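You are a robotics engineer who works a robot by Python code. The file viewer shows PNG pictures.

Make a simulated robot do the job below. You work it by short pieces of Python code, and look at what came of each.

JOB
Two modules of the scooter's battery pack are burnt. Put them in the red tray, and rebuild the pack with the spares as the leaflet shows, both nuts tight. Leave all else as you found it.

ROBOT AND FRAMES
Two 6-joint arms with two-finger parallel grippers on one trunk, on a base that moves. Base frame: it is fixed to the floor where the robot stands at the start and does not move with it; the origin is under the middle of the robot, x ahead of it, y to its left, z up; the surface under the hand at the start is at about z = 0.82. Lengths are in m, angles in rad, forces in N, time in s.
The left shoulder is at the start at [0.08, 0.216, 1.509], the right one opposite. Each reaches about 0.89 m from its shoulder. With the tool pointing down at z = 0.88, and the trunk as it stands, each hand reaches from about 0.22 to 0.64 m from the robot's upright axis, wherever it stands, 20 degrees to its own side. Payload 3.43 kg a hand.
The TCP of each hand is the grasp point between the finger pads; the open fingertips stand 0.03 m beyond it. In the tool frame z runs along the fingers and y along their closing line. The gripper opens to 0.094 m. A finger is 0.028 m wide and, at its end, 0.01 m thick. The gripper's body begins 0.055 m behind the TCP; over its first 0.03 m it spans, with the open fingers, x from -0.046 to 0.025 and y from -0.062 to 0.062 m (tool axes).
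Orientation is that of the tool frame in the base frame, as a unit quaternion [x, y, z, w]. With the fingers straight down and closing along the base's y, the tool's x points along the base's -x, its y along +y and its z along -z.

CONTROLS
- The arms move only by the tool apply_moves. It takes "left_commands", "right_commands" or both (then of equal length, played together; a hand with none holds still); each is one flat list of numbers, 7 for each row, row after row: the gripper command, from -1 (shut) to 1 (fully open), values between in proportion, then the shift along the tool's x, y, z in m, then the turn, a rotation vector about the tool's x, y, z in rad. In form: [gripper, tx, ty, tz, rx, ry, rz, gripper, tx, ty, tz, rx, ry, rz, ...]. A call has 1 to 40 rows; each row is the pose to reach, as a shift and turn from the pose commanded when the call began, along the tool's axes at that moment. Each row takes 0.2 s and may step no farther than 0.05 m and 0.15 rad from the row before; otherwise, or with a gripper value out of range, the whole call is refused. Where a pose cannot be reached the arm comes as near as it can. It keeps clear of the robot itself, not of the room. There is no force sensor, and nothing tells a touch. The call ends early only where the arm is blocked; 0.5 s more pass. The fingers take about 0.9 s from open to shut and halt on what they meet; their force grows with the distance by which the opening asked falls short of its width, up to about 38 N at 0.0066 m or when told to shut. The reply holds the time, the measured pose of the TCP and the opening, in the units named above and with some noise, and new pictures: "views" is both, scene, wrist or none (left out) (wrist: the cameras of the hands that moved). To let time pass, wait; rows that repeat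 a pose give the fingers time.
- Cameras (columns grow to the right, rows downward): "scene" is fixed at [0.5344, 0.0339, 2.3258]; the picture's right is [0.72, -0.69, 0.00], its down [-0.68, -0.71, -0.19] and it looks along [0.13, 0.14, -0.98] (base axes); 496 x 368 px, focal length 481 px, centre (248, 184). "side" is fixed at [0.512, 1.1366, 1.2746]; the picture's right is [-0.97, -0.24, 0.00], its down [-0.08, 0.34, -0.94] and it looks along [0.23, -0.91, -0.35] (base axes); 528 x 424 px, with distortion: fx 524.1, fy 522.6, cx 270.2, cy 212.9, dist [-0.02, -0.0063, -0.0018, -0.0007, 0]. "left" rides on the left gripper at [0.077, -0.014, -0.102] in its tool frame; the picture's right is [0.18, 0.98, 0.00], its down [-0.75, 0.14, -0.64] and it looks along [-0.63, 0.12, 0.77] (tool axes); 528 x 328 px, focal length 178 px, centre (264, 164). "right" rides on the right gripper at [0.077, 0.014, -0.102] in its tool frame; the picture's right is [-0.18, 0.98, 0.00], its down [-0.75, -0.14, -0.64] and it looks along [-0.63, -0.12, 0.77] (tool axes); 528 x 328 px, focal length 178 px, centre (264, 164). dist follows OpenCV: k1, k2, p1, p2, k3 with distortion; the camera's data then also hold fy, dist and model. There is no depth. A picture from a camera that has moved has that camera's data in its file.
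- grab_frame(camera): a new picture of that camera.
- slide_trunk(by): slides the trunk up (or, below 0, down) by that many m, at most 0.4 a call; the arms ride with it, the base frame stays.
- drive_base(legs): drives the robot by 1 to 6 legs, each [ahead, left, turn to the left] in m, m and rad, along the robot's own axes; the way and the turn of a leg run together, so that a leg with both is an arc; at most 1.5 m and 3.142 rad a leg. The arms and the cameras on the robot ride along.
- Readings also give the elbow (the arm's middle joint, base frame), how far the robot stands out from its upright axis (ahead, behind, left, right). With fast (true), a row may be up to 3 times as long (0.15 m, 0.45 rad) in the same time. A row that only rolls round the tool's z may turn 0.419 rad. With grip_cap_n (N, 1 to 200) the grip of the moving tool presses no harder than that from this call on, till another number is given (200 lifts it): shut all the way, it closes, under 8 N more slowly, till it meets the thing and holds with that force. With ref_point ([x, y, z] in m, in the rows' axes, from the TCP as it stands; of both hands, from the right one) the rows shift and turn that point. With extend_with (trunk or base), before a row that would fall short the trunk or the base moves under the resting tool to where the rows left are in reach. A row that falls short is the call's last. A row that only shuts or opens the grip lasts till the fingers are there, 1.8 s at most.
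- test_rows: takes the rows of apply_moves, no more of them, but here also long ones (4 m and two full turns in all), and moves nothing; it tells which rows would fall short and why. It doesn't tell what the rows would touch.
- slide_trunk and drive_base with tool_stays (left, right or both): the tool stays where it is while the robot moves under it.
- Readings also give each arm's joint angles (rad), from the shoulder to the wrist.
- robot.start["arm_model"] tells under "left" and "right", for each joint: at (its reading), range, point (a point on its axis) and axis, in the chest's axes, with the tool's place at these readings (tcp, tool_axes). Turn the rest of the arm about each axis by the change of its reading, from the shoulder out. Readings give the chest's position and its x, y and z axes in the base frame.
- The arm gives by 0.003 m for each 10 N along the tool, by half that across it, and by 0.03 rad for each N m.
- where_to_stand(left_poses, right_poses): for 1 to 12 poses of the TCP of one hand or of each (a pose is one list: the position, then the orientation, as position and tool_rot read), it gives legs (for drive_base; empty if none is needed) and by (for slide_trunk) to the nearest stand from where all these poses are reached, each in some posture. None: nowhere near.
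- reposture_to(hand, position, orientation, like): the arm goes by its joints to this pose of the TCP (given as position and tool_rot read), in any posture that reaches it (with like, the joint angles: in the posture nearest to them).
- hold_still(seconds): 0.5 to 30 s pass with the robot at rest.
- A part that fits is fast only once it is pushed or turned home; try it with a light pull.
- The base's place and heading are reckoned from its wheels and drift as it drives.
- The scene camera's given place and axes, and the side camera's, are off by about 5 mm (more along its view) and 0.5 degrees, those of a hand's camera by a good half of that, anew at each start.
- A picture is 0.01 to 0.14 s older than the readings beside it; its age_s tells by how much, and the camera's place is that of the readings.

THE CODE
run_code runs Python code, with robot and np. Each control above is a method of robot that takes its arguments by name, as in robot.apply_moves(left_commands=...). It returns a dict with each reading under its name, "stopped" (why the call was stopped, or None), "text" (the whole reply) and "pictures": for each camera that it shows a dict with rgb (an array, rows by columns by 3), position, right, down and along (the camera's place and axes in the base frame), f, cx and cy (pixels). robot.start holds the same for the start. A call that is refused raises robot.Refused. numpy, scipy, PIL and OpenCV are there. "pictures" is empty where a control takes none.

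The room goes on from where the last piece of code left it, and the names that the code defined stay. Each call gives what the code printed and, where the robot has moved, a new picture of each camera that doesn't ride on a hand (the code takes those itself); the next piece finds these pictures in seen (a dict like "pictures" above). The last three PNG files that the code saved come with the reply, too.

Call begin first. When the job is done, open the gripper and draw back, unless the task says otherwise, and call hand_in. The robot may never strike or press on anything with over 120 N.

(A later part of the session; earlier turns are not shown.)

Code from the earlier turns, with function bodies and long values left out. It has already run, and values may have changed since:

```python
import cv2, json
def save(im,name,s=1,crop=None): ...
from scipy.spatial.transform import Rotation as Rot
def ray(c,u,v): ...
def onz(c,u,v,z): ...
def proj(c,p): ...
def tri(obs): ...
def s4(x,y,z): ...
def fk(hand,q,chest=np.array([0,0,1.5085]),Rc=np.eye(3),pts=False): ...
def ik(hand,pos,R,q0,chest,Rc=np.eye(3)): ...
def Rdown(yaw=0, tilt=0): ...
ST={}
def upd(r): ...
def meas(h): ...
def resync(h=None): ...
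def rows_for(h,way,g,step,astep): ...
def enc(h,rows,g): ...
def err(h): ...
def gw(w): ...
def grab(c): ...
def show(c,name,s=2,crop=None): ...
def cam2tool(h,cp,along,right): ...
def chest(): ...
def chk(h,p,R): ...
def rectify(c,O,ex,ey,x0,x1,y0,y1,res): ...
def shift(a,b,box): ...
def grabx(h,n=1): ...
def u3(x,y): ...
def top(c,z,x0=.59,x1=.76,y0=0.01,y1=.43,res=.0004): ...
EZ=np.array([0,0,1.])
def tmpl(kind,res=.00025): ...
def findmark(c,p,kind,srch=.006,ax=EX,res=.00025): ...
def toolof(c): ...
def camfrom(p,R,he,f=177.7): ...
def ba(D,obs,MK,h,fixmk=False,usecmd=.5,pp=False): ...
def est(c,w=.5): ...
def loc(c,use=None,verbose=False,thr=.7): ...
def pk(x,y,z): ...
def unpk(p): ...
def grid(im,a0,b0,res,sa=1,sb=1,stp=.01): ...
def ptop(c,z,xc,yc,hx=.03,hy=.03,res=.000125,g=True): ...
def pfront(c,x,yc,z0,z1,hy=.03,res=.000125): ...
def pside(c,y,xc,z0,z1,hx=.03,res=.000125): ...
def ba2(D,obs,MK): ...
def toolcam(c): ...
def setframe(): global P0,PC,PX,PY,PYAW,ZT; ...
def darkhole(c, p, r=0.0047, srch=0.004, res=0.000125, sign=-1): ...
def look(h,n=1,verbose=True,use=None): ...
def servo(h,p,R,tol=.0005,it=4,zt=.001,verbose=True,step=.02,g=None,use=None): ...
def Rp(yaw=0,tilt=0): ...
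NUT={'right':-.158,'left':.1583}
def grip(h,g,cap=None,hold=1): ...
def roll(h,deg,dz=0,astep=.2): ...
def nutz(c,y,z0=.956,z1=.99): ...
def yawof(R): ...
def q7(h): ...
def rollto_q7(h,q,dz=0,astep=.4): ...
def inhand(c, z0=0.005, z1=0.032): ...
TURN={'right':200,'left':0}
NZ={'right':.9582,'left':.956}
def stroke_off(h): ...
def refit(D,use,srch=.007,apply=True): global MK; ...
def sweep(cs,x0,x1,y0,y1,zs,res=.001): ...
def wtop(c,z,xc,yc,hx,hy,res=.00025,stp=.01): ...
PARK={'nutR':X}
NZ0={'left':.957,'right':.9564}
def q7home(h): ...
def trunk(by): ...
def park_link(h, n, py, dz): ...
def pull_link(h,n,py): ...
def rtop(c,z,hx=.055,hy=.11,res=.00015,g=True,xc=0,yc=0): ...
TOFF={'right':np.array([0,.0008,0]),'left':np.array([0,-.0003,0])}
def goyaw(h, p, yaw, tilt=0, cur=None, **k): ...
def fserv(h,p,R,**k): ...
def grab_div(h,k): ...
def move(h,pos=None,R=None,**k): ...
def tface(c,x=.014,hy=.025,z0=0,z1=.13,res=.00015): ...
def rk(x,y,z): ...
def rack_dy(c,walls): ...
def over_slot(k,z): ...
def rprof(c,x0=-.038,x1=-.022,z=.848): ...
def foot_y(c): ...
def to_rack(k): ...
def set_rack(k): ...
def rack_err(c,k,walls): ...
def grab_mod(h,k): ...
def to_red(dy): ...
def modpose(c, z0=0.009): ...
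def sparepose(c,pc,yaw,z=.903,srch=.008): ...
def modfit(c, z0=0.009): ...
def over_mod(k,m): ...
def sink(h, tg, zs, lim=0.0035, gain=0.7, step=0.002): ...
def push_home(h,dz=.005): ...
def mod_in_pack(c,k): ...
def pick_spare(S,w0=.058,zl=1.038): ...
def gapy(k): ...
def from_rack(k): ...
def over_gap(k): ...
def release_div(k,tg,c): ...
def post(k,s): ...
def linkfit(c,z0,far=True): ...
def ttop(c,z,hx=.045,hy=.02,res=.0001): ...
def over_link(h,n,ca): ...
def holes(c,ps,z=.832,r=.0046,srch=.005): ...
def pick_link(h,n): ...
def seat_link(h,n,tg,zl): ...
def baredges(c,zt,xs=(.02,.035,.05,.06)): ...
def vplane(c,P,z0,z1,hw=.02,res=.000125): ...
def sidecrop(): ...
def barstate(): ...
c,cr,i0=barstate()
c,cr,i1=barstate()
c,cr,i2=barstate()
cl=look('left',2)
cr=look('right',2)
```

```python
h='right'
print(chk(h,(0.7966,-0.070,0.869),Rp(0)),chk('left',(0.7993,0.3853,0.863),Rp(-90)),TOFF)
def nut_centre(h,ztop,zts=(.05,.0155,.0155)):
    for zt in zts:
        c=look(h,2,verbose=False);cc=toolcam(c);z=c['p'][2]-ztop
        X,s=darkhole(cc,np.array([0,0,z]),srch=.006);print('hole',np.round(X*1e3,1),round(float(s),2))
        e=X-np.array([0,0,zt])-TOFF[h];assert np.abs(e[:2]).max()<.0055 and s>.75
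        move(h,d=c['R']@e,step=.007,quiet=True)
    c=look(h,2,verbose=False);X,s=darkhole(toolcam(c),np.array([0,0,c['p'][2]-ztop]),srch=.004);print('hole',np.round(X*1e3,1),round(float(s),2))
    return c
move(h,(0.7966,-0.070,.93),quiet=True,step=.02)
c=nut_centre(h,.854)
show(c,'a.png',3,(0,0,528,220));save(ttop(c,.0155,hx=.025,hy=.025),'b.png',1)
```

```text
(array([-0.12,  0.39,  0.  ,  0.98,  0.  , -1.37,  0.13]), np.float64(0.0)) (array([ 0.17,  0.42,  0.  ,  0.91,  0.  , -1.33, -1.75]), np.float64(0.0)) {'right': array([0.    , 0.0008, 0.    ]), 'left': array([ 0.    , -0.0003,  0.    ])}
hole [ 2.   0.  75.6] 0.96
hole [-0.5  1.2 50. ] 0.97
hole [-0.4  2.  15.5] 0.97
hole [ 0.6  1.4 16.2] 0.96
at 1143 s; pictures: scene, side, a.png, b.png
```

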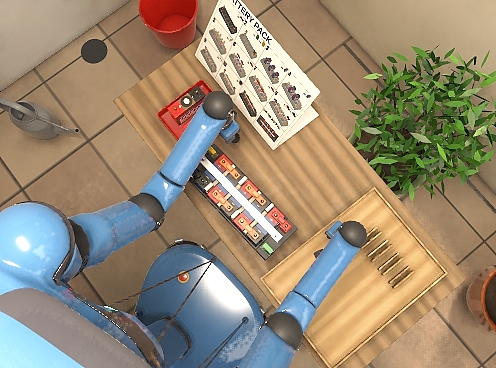

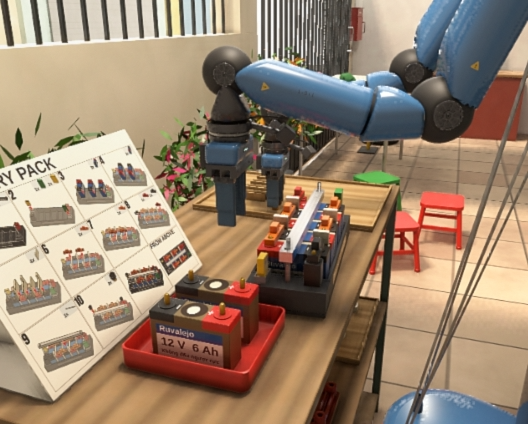

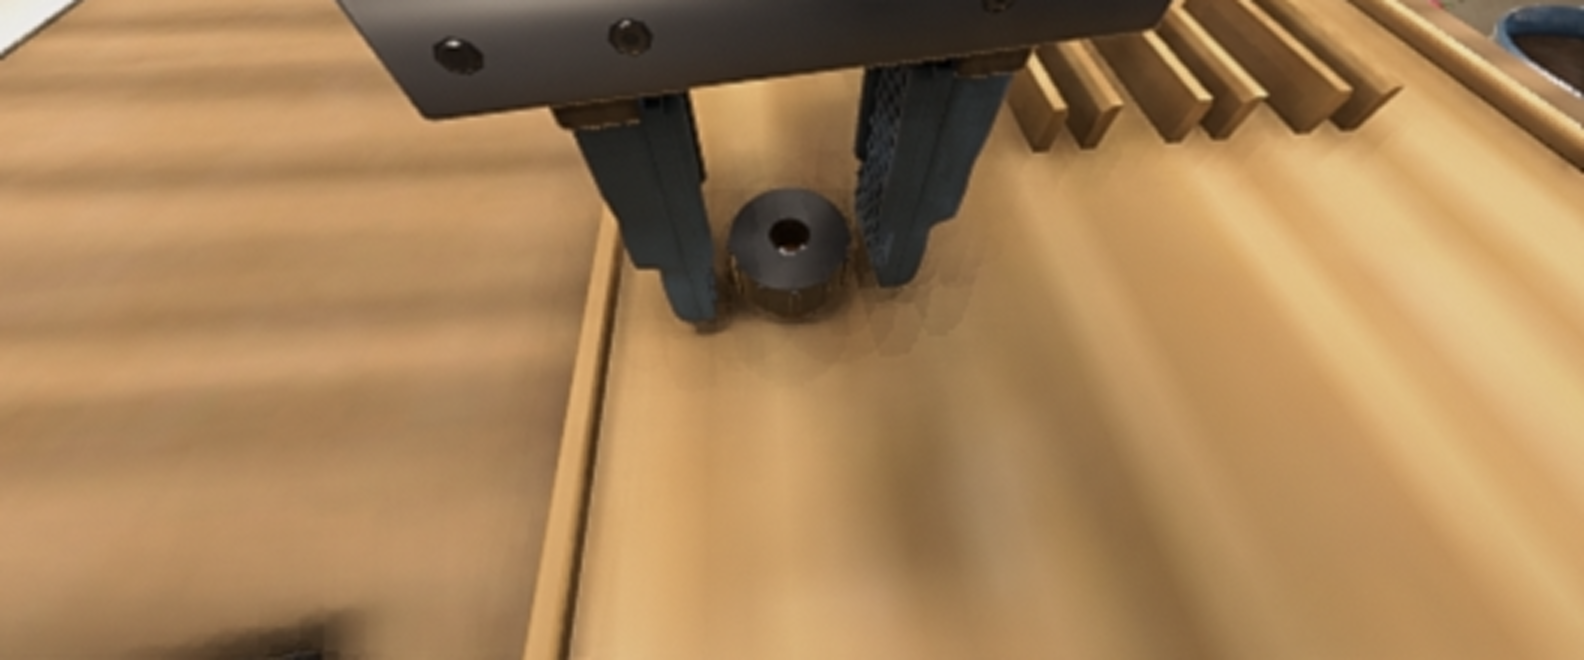

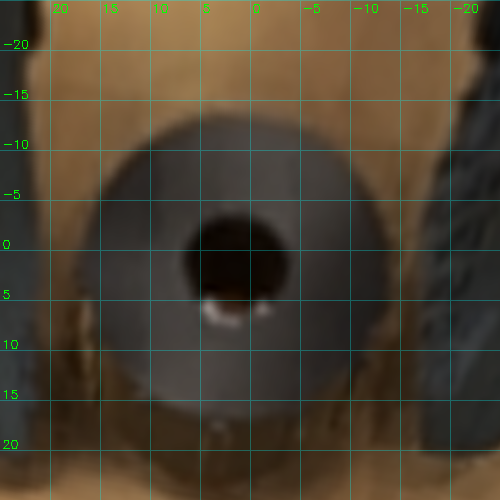

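```python
zn=c['p'][2]-.854
grip(h,-1,cap=4);w=grip(h,-1,cap=30);print(w)
c=look(h,2,verbose=False);X,s=darkhole(toolcam(c),np.array([0,0,zn]),srch=.004);print(X,s,inhand(c),c['p'])
move(h,d=EZ*.02,step=.006,quiet=True)
move(h,(0.79,-0.07,1.0),step=.025,quiet=True)
move(h,pk(0,NUT[h],1.0),step=.025,quiet=True)
c=look(h,2);X,s=darkhole(toolcam(c),np.array([0,0,zn]),srch=.004);print(X,s,inhand(c))
show(c,'a.png',3,(0,0,528,220))
# left camera as a second view
goyaw('left',pk(-.04,.03,1.0),-20,g=gw(.094),quiet=True) if False else None
```

```text
0.0296
[-0.0003  0.001   0.0162] 0.9274887 (array([-0.0002,  0.0011,  0.0161]), 0.93) [ 0.797  -0.0703  0.8699]
loc [3, 7, 9] res 0.54 tcp [0.6656 0.0672 0.9972] -cmd mm [-0.2 -0.4 -2.5] deg [-0.01 -0.06  0.06]
[0.0001 0.0009 0.0162] 0.9606651 (array([-0.0001,  0.0008,  0.0166]), 0.96)
at 1151 s; pictures: scene, side, a.png
```

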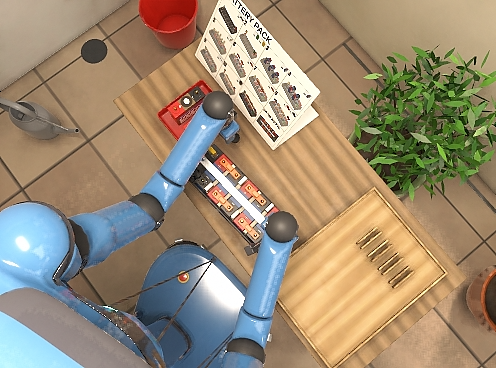

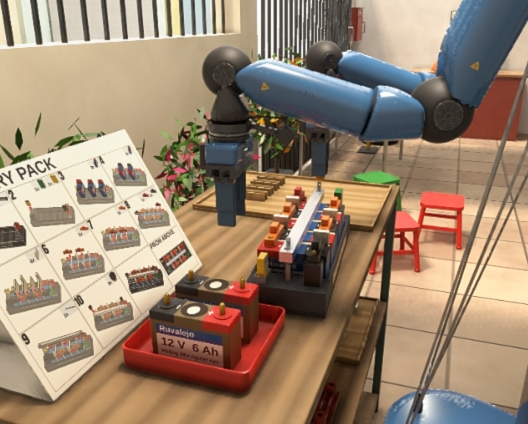

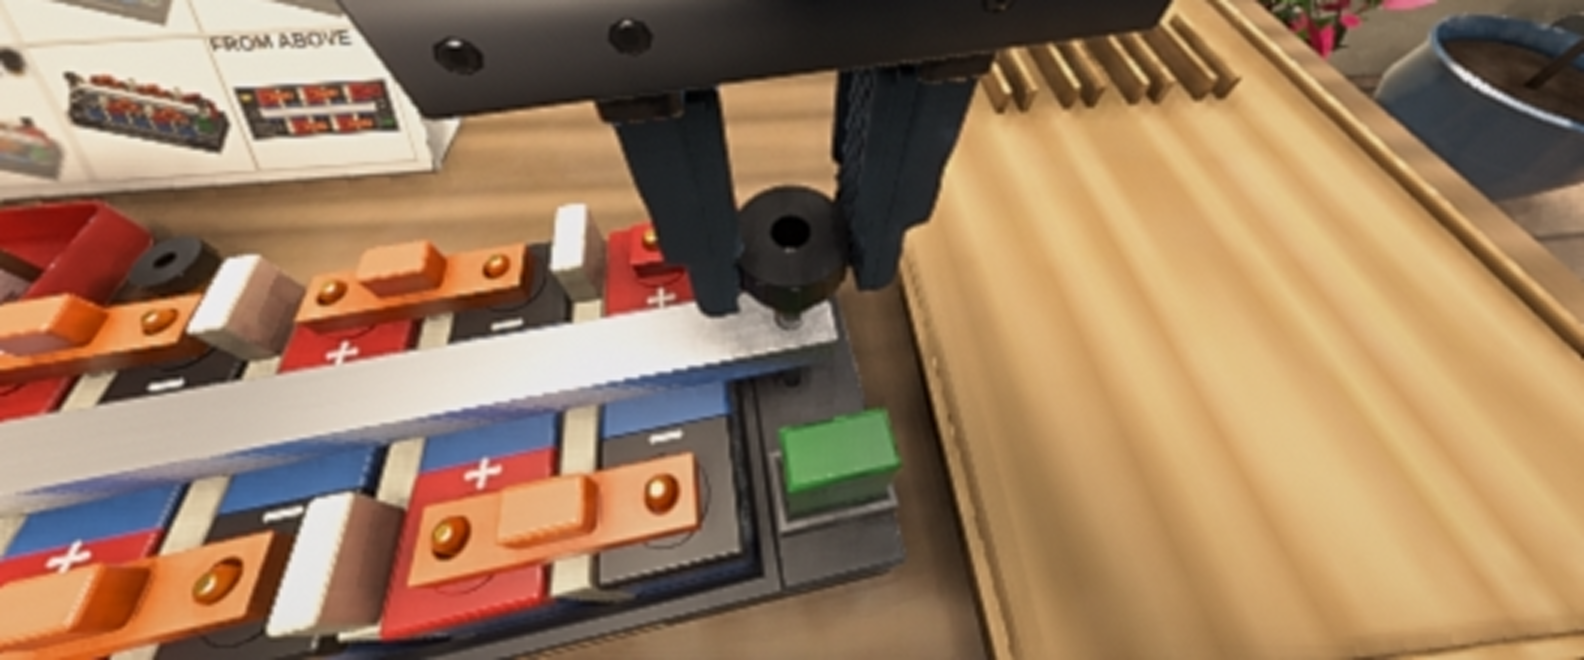

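```python
R=Rp(0);off=np.array([0,.0009,0]);y=NUT[h]
tg=lambda z:pk(0,y,z)-R@off
c=servo(h,tg(.997),R,it=5,step=.005,tol=.0005)
def sidecrop2(x0,y0,w=30,hh=45,s=10):
    a=np.mean([grab('side')['rgb'] for i in range(3)],0).astype(np.uint8)
    return cv2.resize(a[y0:y0+hh,x0:x0+w],None,fx=s,fy=s,interpolation=cv2.INTER_CUBIC)
i0=sidecrop2(304,160)
c=sink(h,tg,[.993,.990,.987,.983],lim=.0022,gain=.5,step=.001)
print(inhand(c))
i1=sidecrop2(304,160)
save(np.hstack([i0,i1]),'a.png',1)
show(c,'b.png',3,(0,0,528,220))
```

```text
servo 3 marks, err mm [-0.6  1.  -1.4] deg [-0.   -0.11  0.06]
  servo 3 marks, err mm [-0.  -0.5 -0.8] deg [ 0.01 -0.04  0.07]
  z 0.993 3 marks, err mm [ 0.3 -0.4 -0.2] meas-cmd [-0.8 -0.1 -1. ] deg [ 0.03 -0.11  0.05]
  z 0.99 3 marks, err mm [-0.7 -0.3  1.1] meas-cmd [-0.3 -0.8  1.2] deg [ 0.03 -0.11  0.06]
  z 0.987 2 marks, err mm [ 1.1  1.3 -1.7] meas-cmd [-0.5  0.8  0.2] deg [-0.06 -0.15  0.01]
  z 0.983 2 marks, err mm [ 0.7  0.2 -0.8] meas-cmd [ 0.4  0.5 -0.5] deg [ 0.06 -0.17 -0.01]
(array([-0.0002,  0.0011,  0.016 ]), 0.93)
at 1156 s; pictures: scene, side, a.png, b.png
```

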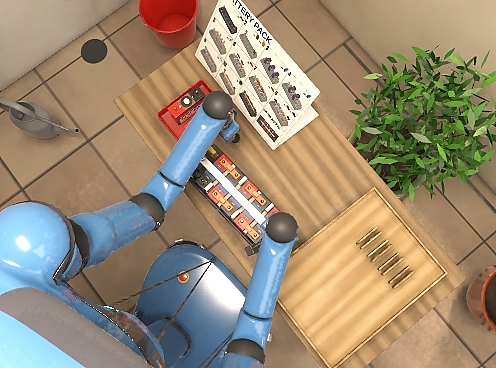

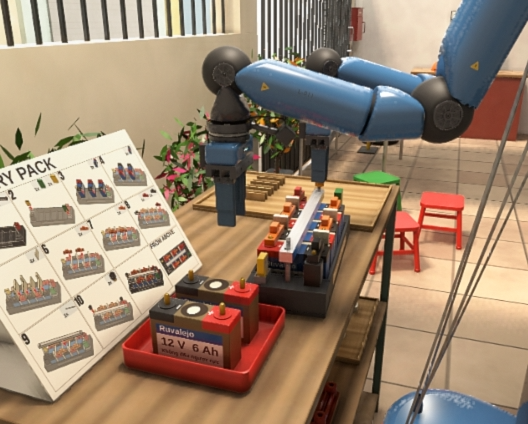

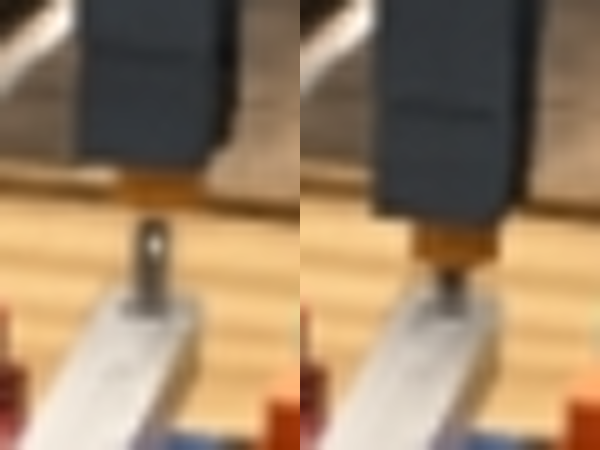

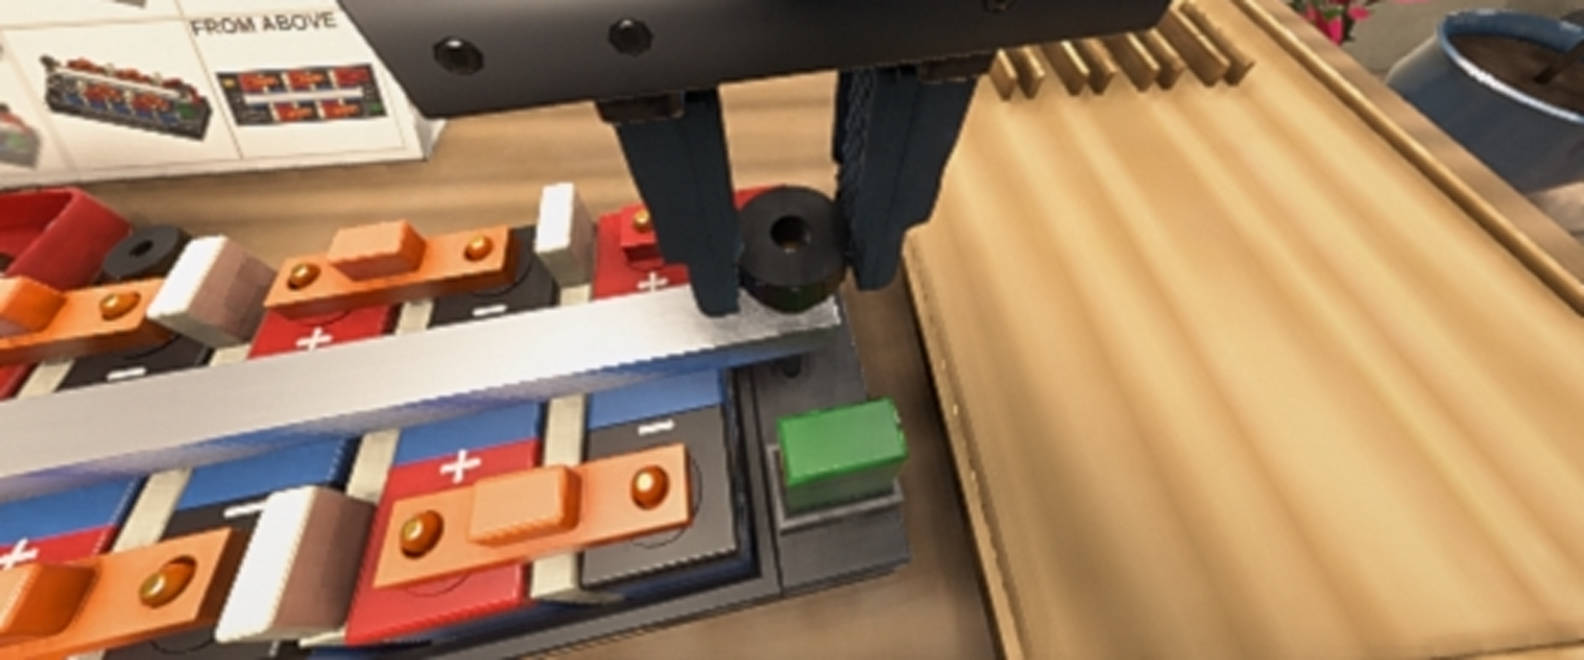

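```python
c=sink(h,tg,[.980,.9775,.976],lim=.002,gain=.5,step=.001)
print(inhand(c),nutz(c,y,.957,.967),q7(h))
TT={'right':0,'left':0}
TT[h]+=rollto_q7(h,2.9,-.0006,.2)
print('turn',TT,err(h))
grip(h,gw(.042))
rollto_q7(h,q7home(h))
c=look(h,2);print(nutz(c,y,.957,.967))
show(c,'a.png',3,(0,0,528,220));save(sidecrop2(304,160),'b.png',1)
```

```text
z 0.98 2 marks, err mm [0.7 0.6 0.7] meas-cmd [0.5 0.2 0.1] deg [-0.   -0.22 -0.05]
  z 0.9775 2 marks, err mm [0.8 0.4 0.7] meas-cmd [1.4 1.9 0.8] deg [ 0.07 -0.16 -0.02]
  z 0.976 2 marks, err mm [0.8 0.4 0.7] meas-cmd [1.5 1.  1.6] deg [ 0.14 -0.24 -0.02]
(array([-0.0002,  0.0011,  0.0158]), 0.94) (array([ 0.0002, -0.1568,  0.9623]), 0.93) 0.518
turn {'right': np.float64(-136.47854680016206), 'left': 0} (array([ 0.001 ,  0.0018, -0.0002]), array([-0.0041, -0.0059,  0.001 ]))
loc [7, 9] res 0.06 tcp [0.6651 0.0658 0.9752] -cmd mm [ 0.3  0.5 -2.4] deg [-0.06 -0.23  0.01]
(array([ 0.0002, -0.1567,  0.9601]), 0.97)
at 1164 s; pictures: scene, side, a.png, b.png
```

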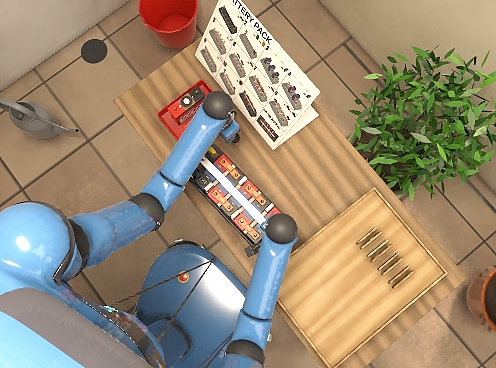

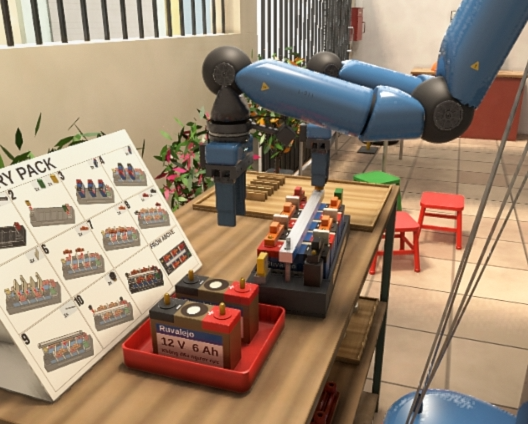

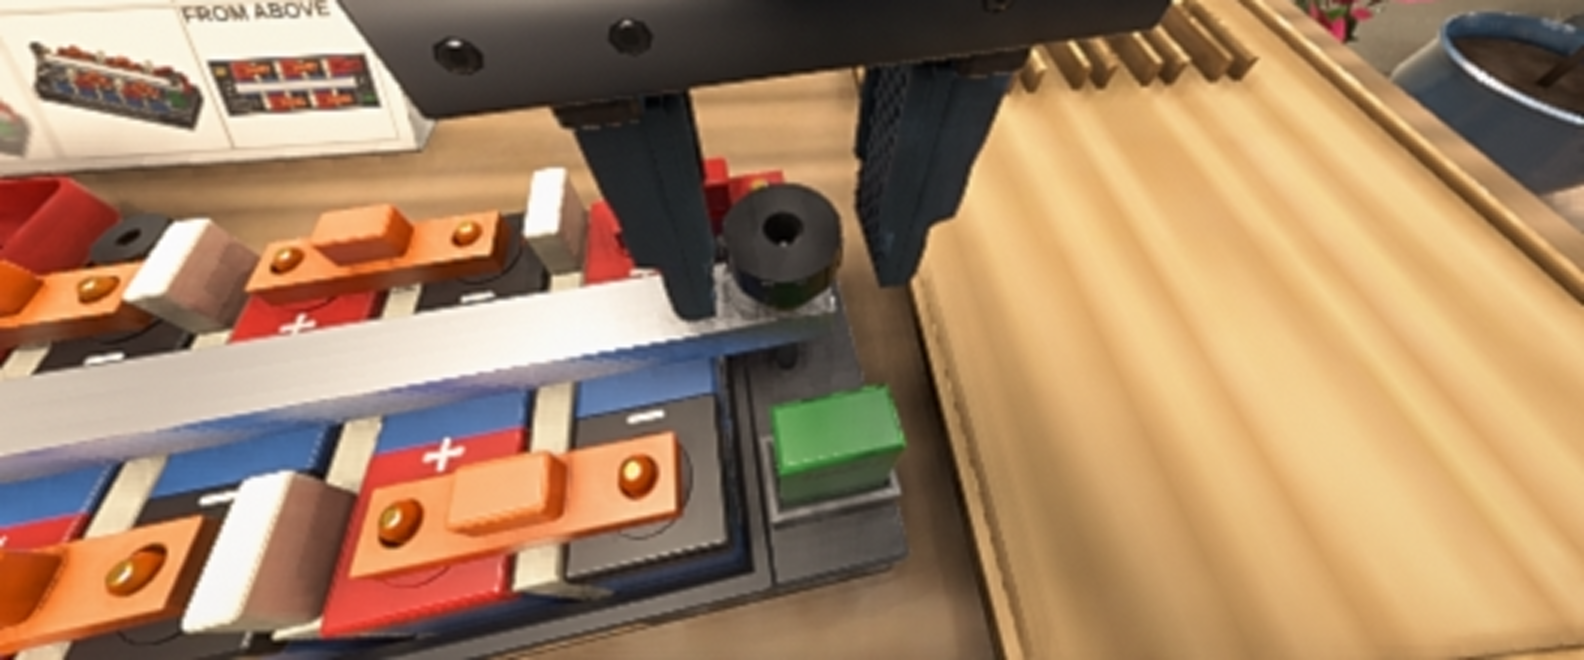

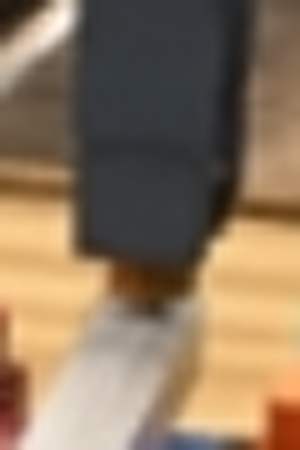

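```python
NZ['right']=.9605
def nut_align(h,it=3):
    y=NUT[h]
    for i in range(it+1):
        c=look(h,2,verbose=False);X,s=nutz(c,y,NZ[h]-.001,NZ[h]+.004)
        e=pk(0,X[1] if s>.8 else y,NZ[h]+.015)-c['R']@TOFF[h]-c['p']
        if i==it or (np.linalg.norm(e[:2])<.0007 and abs(e[2])<.0012): break
        move(h,d=e*.8,quiet=True,step=.005)
    return c,X,e
def stroke_on(h,cap=30):
    s=1 if h=='right' else -1;y=NUT[h]
    c,X,e=nut_align(h)
    rollto_q7(h,-2.9*s)
    w=grip(h,-1,cap=cap)
    move(h,d=-EZ*.0007,quiet=True)
    TT[h]+=rollto_q7(h,2.9*s,-.0012,.25);e=err(h)
    grip(h,gw(.042));e2=err(h)
    rollto_q7(h,q7home(h),.0007)
    move(h,R=Rp(0),quiet=True)
    c3=look(h,2,verbose=False);z3=nutz(c3,y,NZ[h]-.002,NZ[h]+.004);NZ[h]-=.00115
    print('turn',round(TT[h]),'w',w,'err',np.round(e[0]*1e3,1),np.round(e[1],4),'open',np.round(e2[1],4),'nut before',X,'after',z3,c3['n'],'deg',np.round(np.degrees(Rot.from_matrix(c3['R']@Rp(0).T).as_rotvec()),2))
    return c3
ims=[]
for i in range(3):
    c=stroke_on(h);ims.append(sidecrop2(304,160))
save(np.hstack(ims),'a.png',1);show(c,'b.png',3,(0,0,528,220))
```

```text
turn -469 w 0.0277 err [ 0.4 -0.   1.1] [-0.0011 -0.0026 -0.0009] open [-0.0011 -0.0026 -0.0035] nut before [ 0.0002 -0.1566  0.96  ] after (array([ 0.0002, -0.1566,  0.9585]), 0.98) 2 deg [-0.1  -0.07  0.12]
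turn -801 w 0.0298 err [-0.5 -0.9  0.6] [-0.0041  0.0048  0.0006] open [-0.0052 -0.0085  0.0006] nut before [ 0.0001 -0.1569  0.9586] after (array([ 0.0002, -0.1566,  0.9576]), 0.97) 2 deg [-0.01 -0.12  0.09]
turn -1133 w 0.0293 err [-0.8 -0.8  1.6] [-0.0067 -0.0048 -0.0014] open [-0.0067 -0.0048 -0.0014] nut before [ 0.0001 -0.1569  0.9576] after (array([ 0.0002, -0.1567,  0.9565]), 0.96) 2 deg [ 0.08 -0.09  0.05]
at 1208 s; pictures: scene, side, a.png, b.png
```

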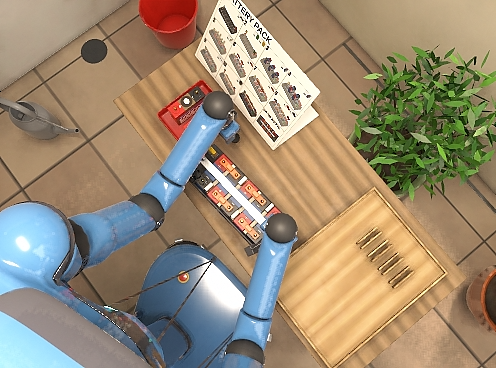

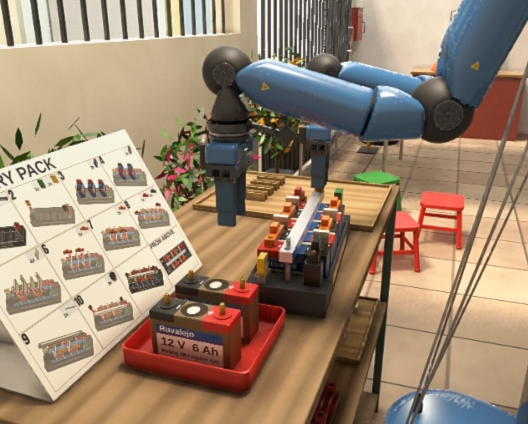

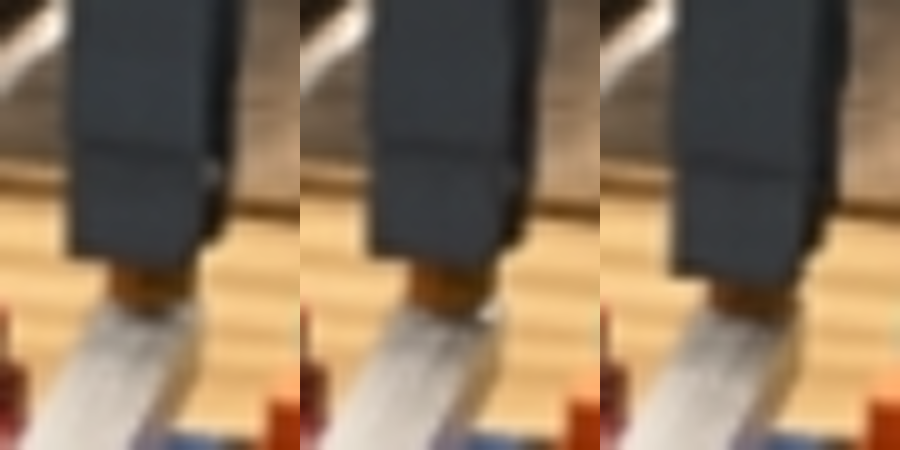

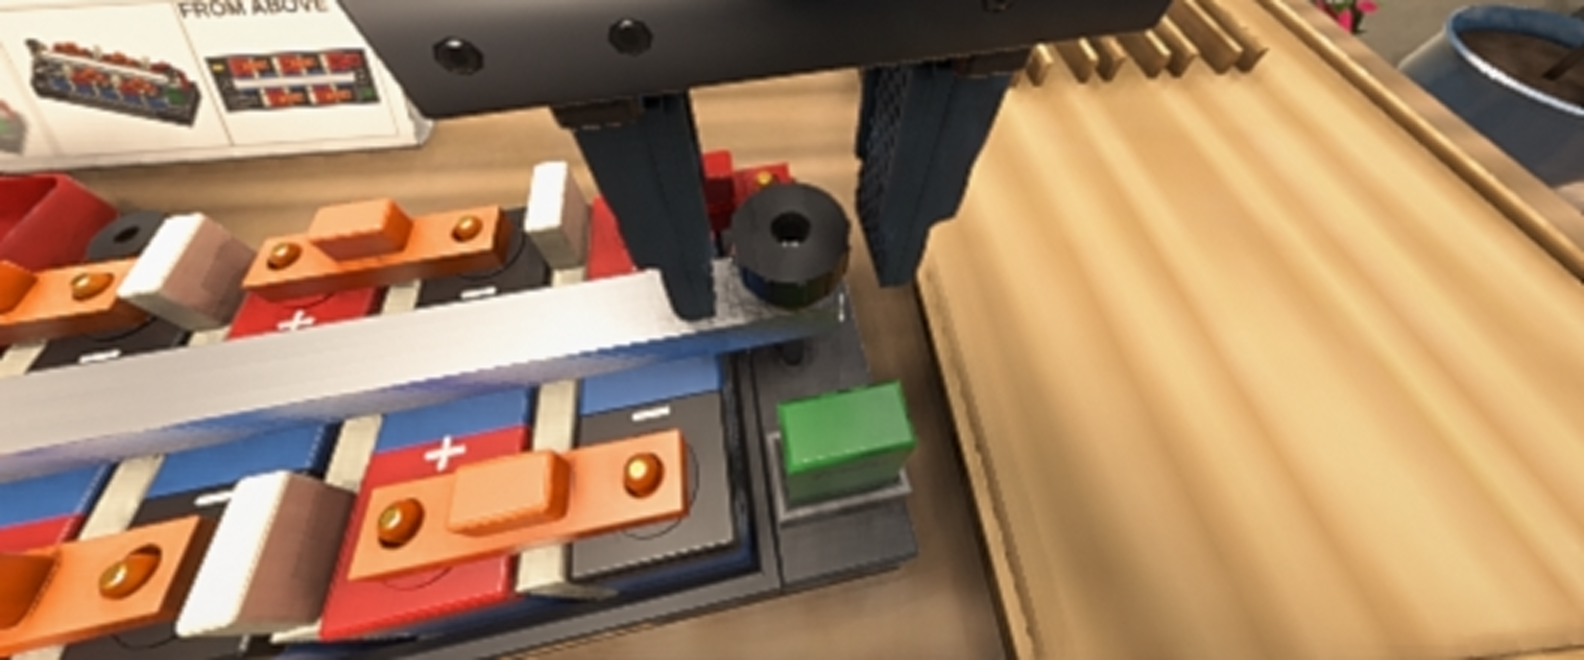

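```python
move('right',d=EZ*.03,step=.008,quiet=True)
h='left'
goyaw(h,(0.80,0.3853,.99),-90,g=gw(.042),quiet=True)
c=look(h,2);print(darkhole(c,PARK['nutL'],srch=.008))
move(h,(0.80,0.3853,.925),quiet=True,step=.015)
c=look(h,2);print(darkhole(c,PARK['nutL'],srch=.008))
show(c,'a.png',2)
```

```text
loc [0] res 0.01 tcp [0.8007 0.3864 0.9899] -cmd mm [0.4 1.  0. ] deg [ 0.11 -0.04 -0.06]
(array([0.8   , 0.3854, 0.848 ]), np.float32(0.95098466))
loc [] res None tcp [0.8013 0.3871 0.9241] -cmd mm [ 1.2  1.6 -0.6] deg [ 0.08 -0.02  0.04]
(array([0.8001, 0.3846, 0.848 ]), np.float32(0.98244715))
at 1213 s; pictures: scene, side, a.png
```

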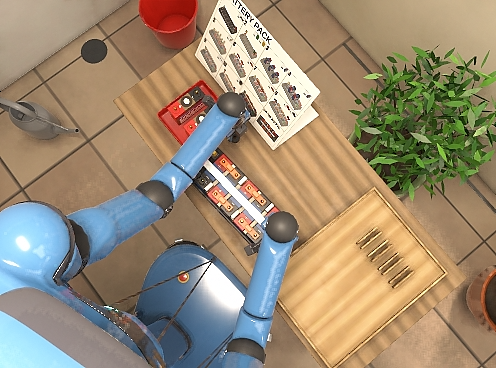

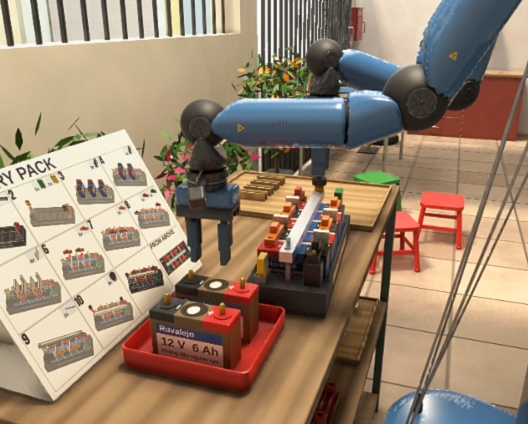

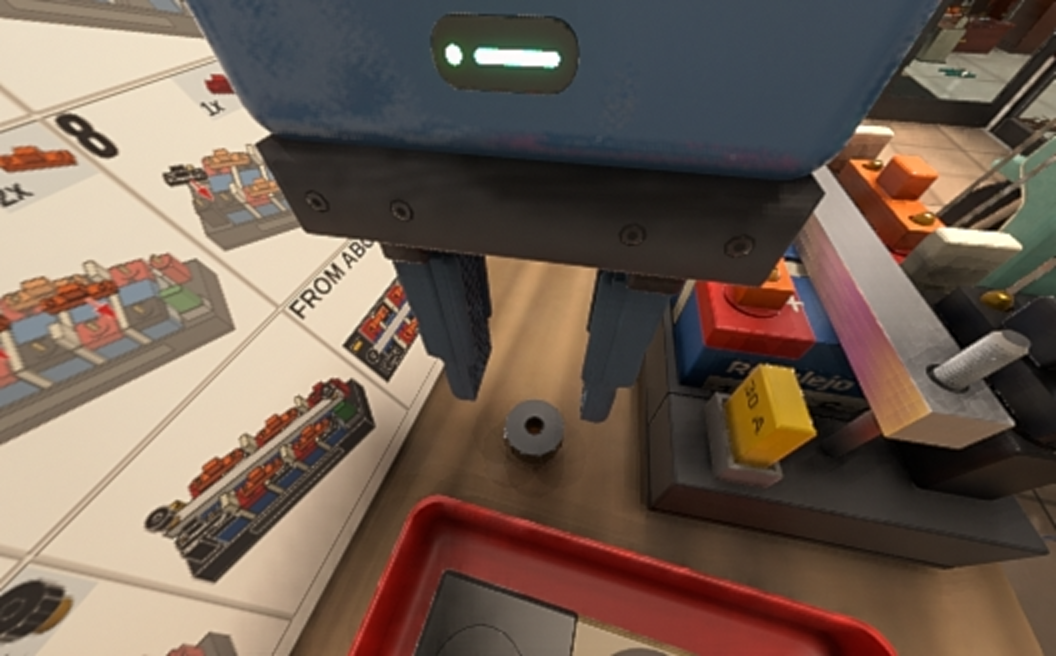

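```python
move(h,(0.80,0.385,.99),quiet=True,step=.02)
goyaw(h,(0.80,0.385,.99),90,quiet=True)
move(h,(0.80,0.385,.925),quiet=True,step=.015)
c=look(h,2);print(darkhole(c,PARK['nutL'],srch=.008))
show(c,'a.png',2)
print(chk(h,(0.80,0.385,.863),Rp(90)))
```

```text
loc [] res None tcp [0.7998 0.3818 0.9248] -cmd mm [-0.2 -2.8 -0.1] deg [0.02 0.12 0.07]
(array([0.8009, 0.3871, 0.848 ]), np.float32(0.8770338))
(array([ 0.17,  0.43,  0.  ,  0.9 ,  0.  , -1.33,  1.4 ]), np.float64(0.0))
at 1221 s; pictures: scene, side, a.png
```

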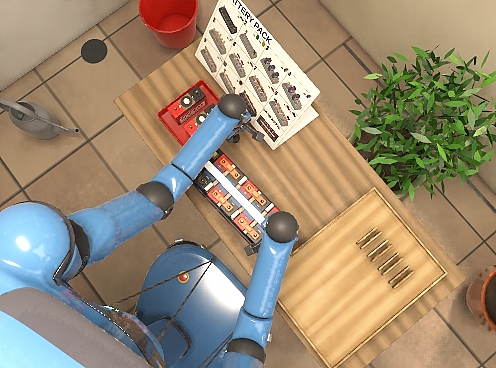

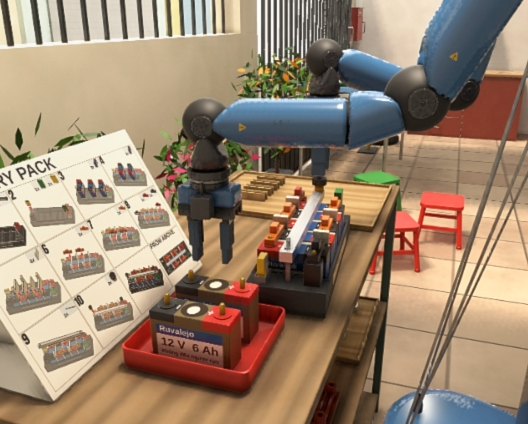

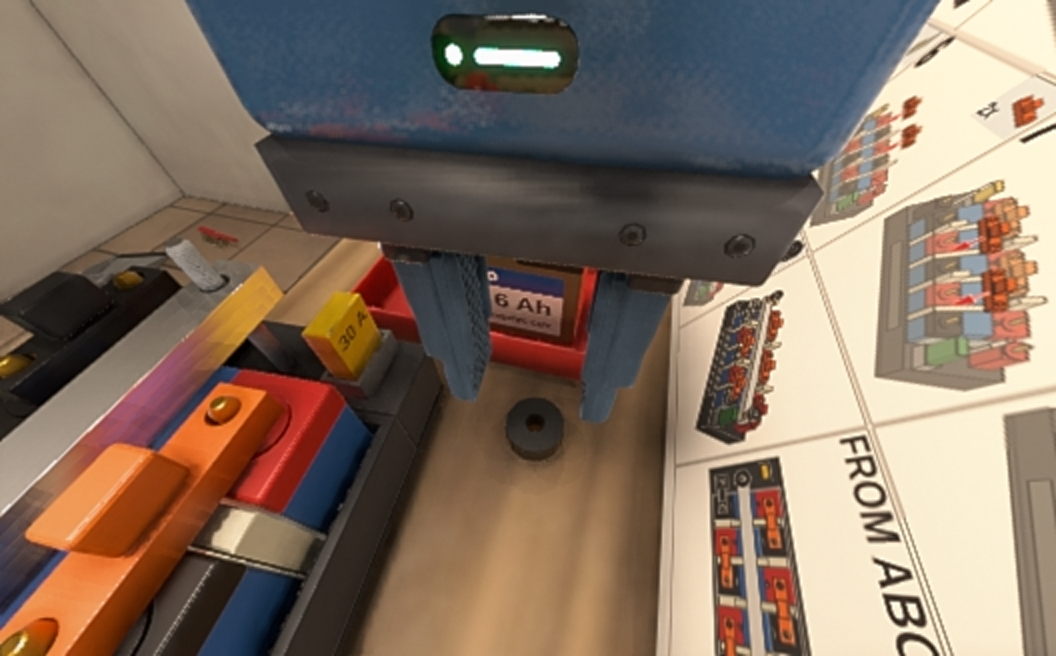

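```python
print(err(h))
c=nut_centre(h,.848)
print(err(h),c['p'])
show(c,'a.png',3,(0,0,528,220));save(ttop(c,c['p'][2]-.848,hx=.025,hy=.025),'b.png',1)
```

```text
(array([-0.0002, -0.0028, -0.0009]), array([0.0014, 0.0014, 0.0027]))
hole [-5.2 -1.1 76.8] 0.89
hole [ 2.9  0.  49.5] 0.87
hole [ 1.8  1.6 15.6] 0.92
hole [-0.5 -1.  15.3] 0.94
(array([ 0.0007,  0.0014, -0.0008]), array([0.0014, 0.0014, 0.0027])) [0.7992 0.3851 0.8633]
at 1224 s; pictures: scene, side, a.png, b.png
```

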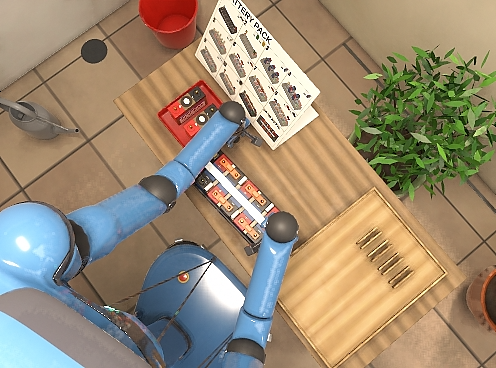

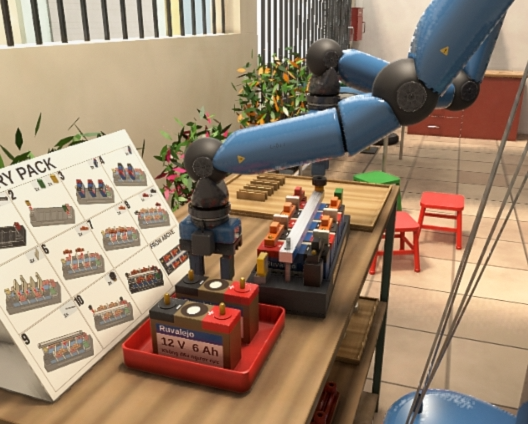

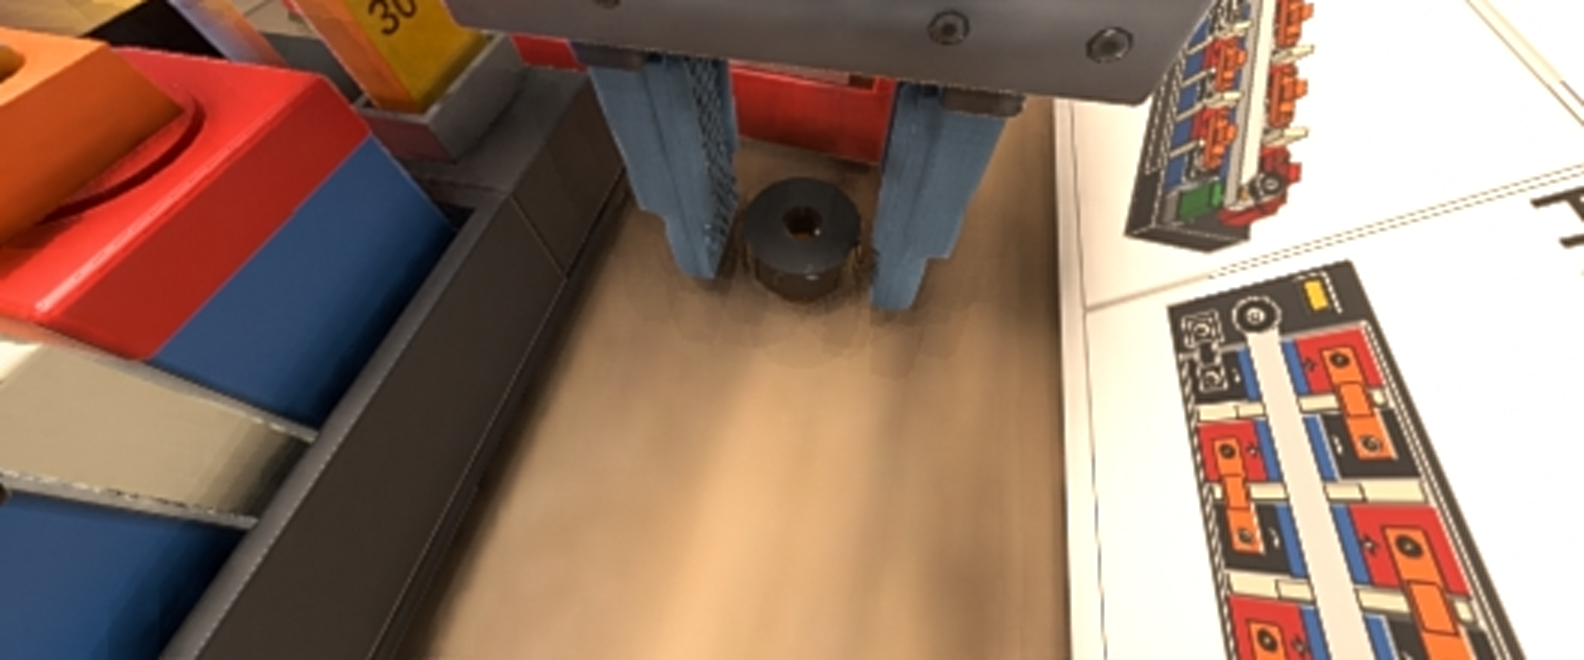

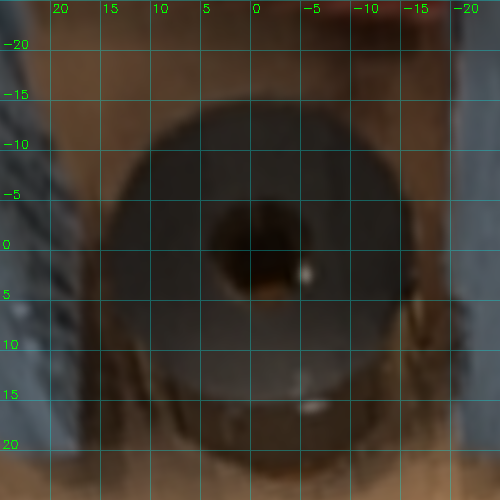

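```python
zn=c['p'][2]-.848
grip(h,-1,cap=4);w=grip(h,-1,cap=30);print(w)
c=look(h,2,verbose=False);X,s=darkhole(toolcam(c),np.array([0,0,zn]),srch=.004);print(X,s,inhand(c),c['p'])
move(h,d=EZ*.02,step=.006,quiet=True)
move(h,(0.798,0.385,1.0),step=.025,quiet=True)
goyaw(h,pk(0,NUT[h],1.0),0,quiet=True,step=.025)
c=look(h,2);X,s=darkhole(toolcam(c),np.array([0,0,zn]),srch=.004);print(X,s,inhand(c))
show(c,'a.png',3,(0,0,528,220))
R=Rp(0);off=np.array([X[0],X[1],0]);y=NUT[h]
tg=lambda z:pk(0,y,z)-R@off
c=servo(h,tg(.997),R,it=5,step=.005,tol=.0005)
i0=sidecrop2(272,205,32,55);save(i0,'b.png',1)
```

```text
0.0299
[-0.0014  0.      0.0153] 0.92185605 (array([-0.    , -0.0002,  0.0133]), 0.92) [0.7989 0.3852 0.8634]
loc [1, 3] res 0.01 tcp [0.6662 0.3823 0.9999] -cmd mm [-1.8 -1.  -0. ] deg [-0.03  0.05  0.11]
[-0.0008  0.      0.0153] 0.9789835 (array([-0.    , -0.0002,  0.0142]), 0.98)
  servo 2 marks, err mm [-0.7  1.4 -0.4] deg [-0.06 -0.02  0.18]
  servo 2 marks, err mm [ 0.6 -0.   0.2] deg [-0.01 -0.02  0.2 ]
  servo 2 marks, err mm [ 0.1 -0.5  0.1] deg [-0.03  0.    0.21]
  servo 2 marks, err mm [-0.  -0.6  0.1] deg [-0.03 -0.    0.21]
  servo 2 marks, err mm [ 0.  -0.6  0. ] deg [-0.04  0.01  0.21]
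  servo 2 marks, err mm [-0.  -0.5  0.1] deg [-0.04  0.    0.22]
at 1235 s; pictures: scene, side, a.png, b.png
```

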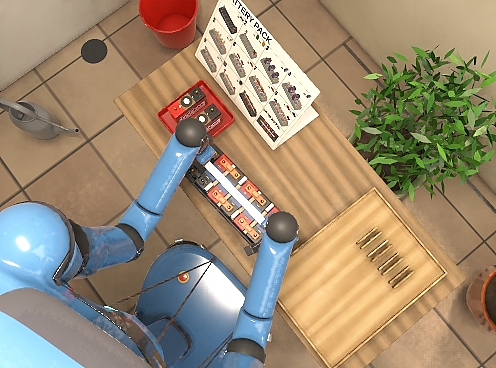

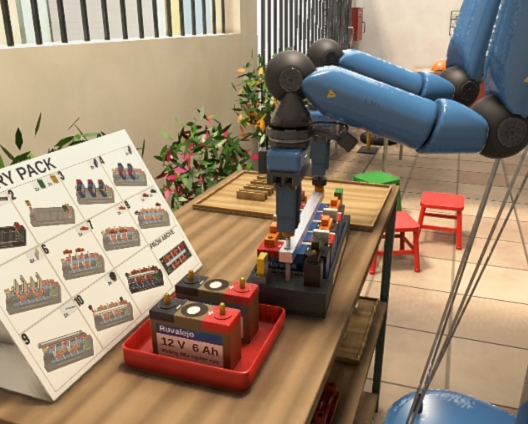

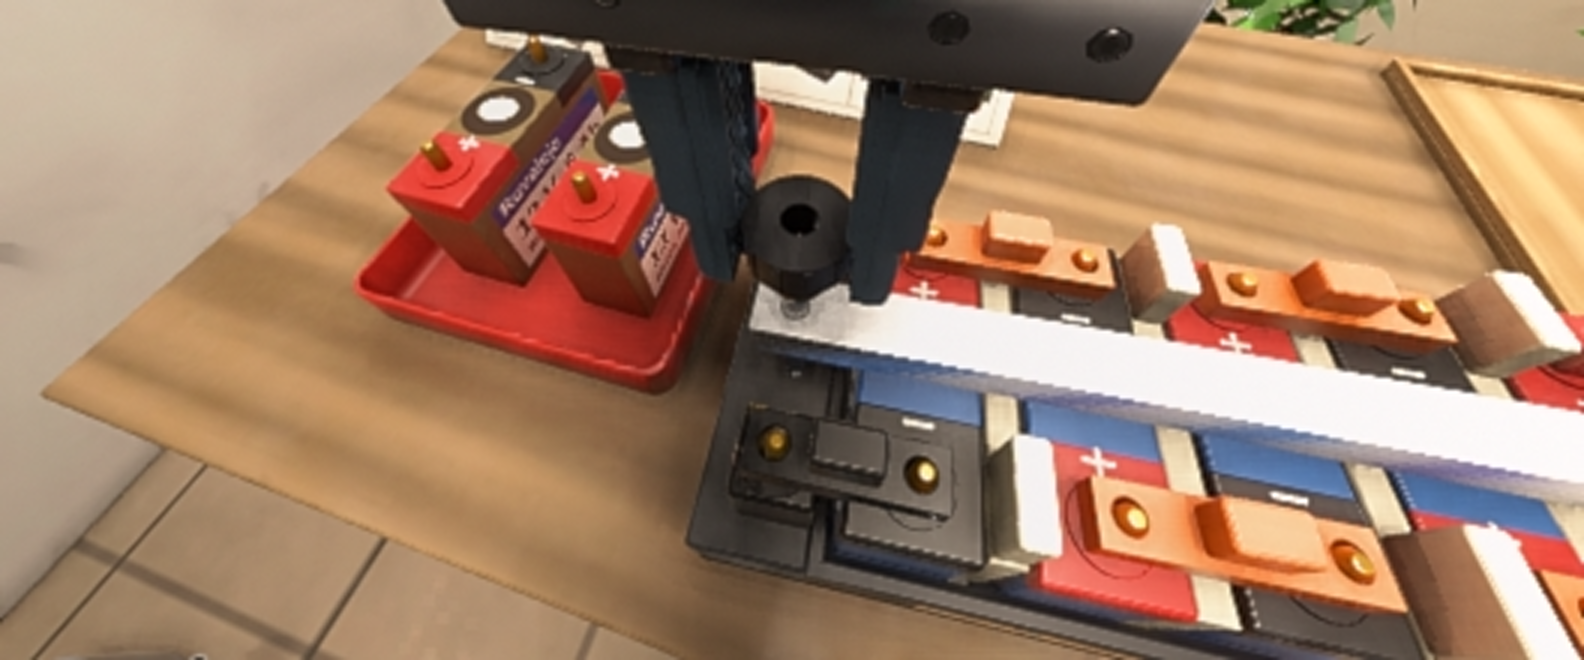

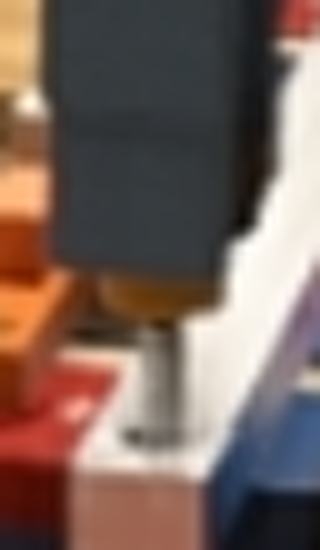

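```python
c=sink(h,tg,[.993,.990,.987,.983,.980],lim=.0022,gain=.5,step=.001)
print(inhand(c),nutz(c,y,.957,.972))
i1=sidecrop2(272,205,32,55)
save(i1,'a.png',1)
show(c,'b.png',3,(0,0,528,220))
```

```text
z 0.993 2 marks, err mm [-0.5  1.  -0.3] meas-cmd [1.1 1.  0.8] deg [-0.07 -0.    0.19]
  z 0.99 2 marks, err mm [-0.4  0.  -0.2] meas-cmd [ 0.4 -0.5 -2.2] deg [-0.07  0.01  0.21]
  z 0.987 2 marks, err mm [-0.6  0.3  0.7] meas-cmd [-0.6  0.4  0.2] deg [-0.07  0.    0.23]
  z 0.983 2 marks, err mm [ 0.6 -0.  -0.4] meas-cmd [ 0.6 -0.2 -0.9] deg [-0.04  0.06  0.17]
  z 0.98 2 marks, err mm [ 0.2 -0.5  0.2] meas-cmd [ 1.1 -0.4 -0. ] deg [-0.07  0.05  0.24]
(array([-0.    , -0.0002,  0.0142]), 0.98) (array([0.0001, 0.1573, 0.9651]), 0.98)
at 1240 s; pictures: scene, side, a.png, b.png
```

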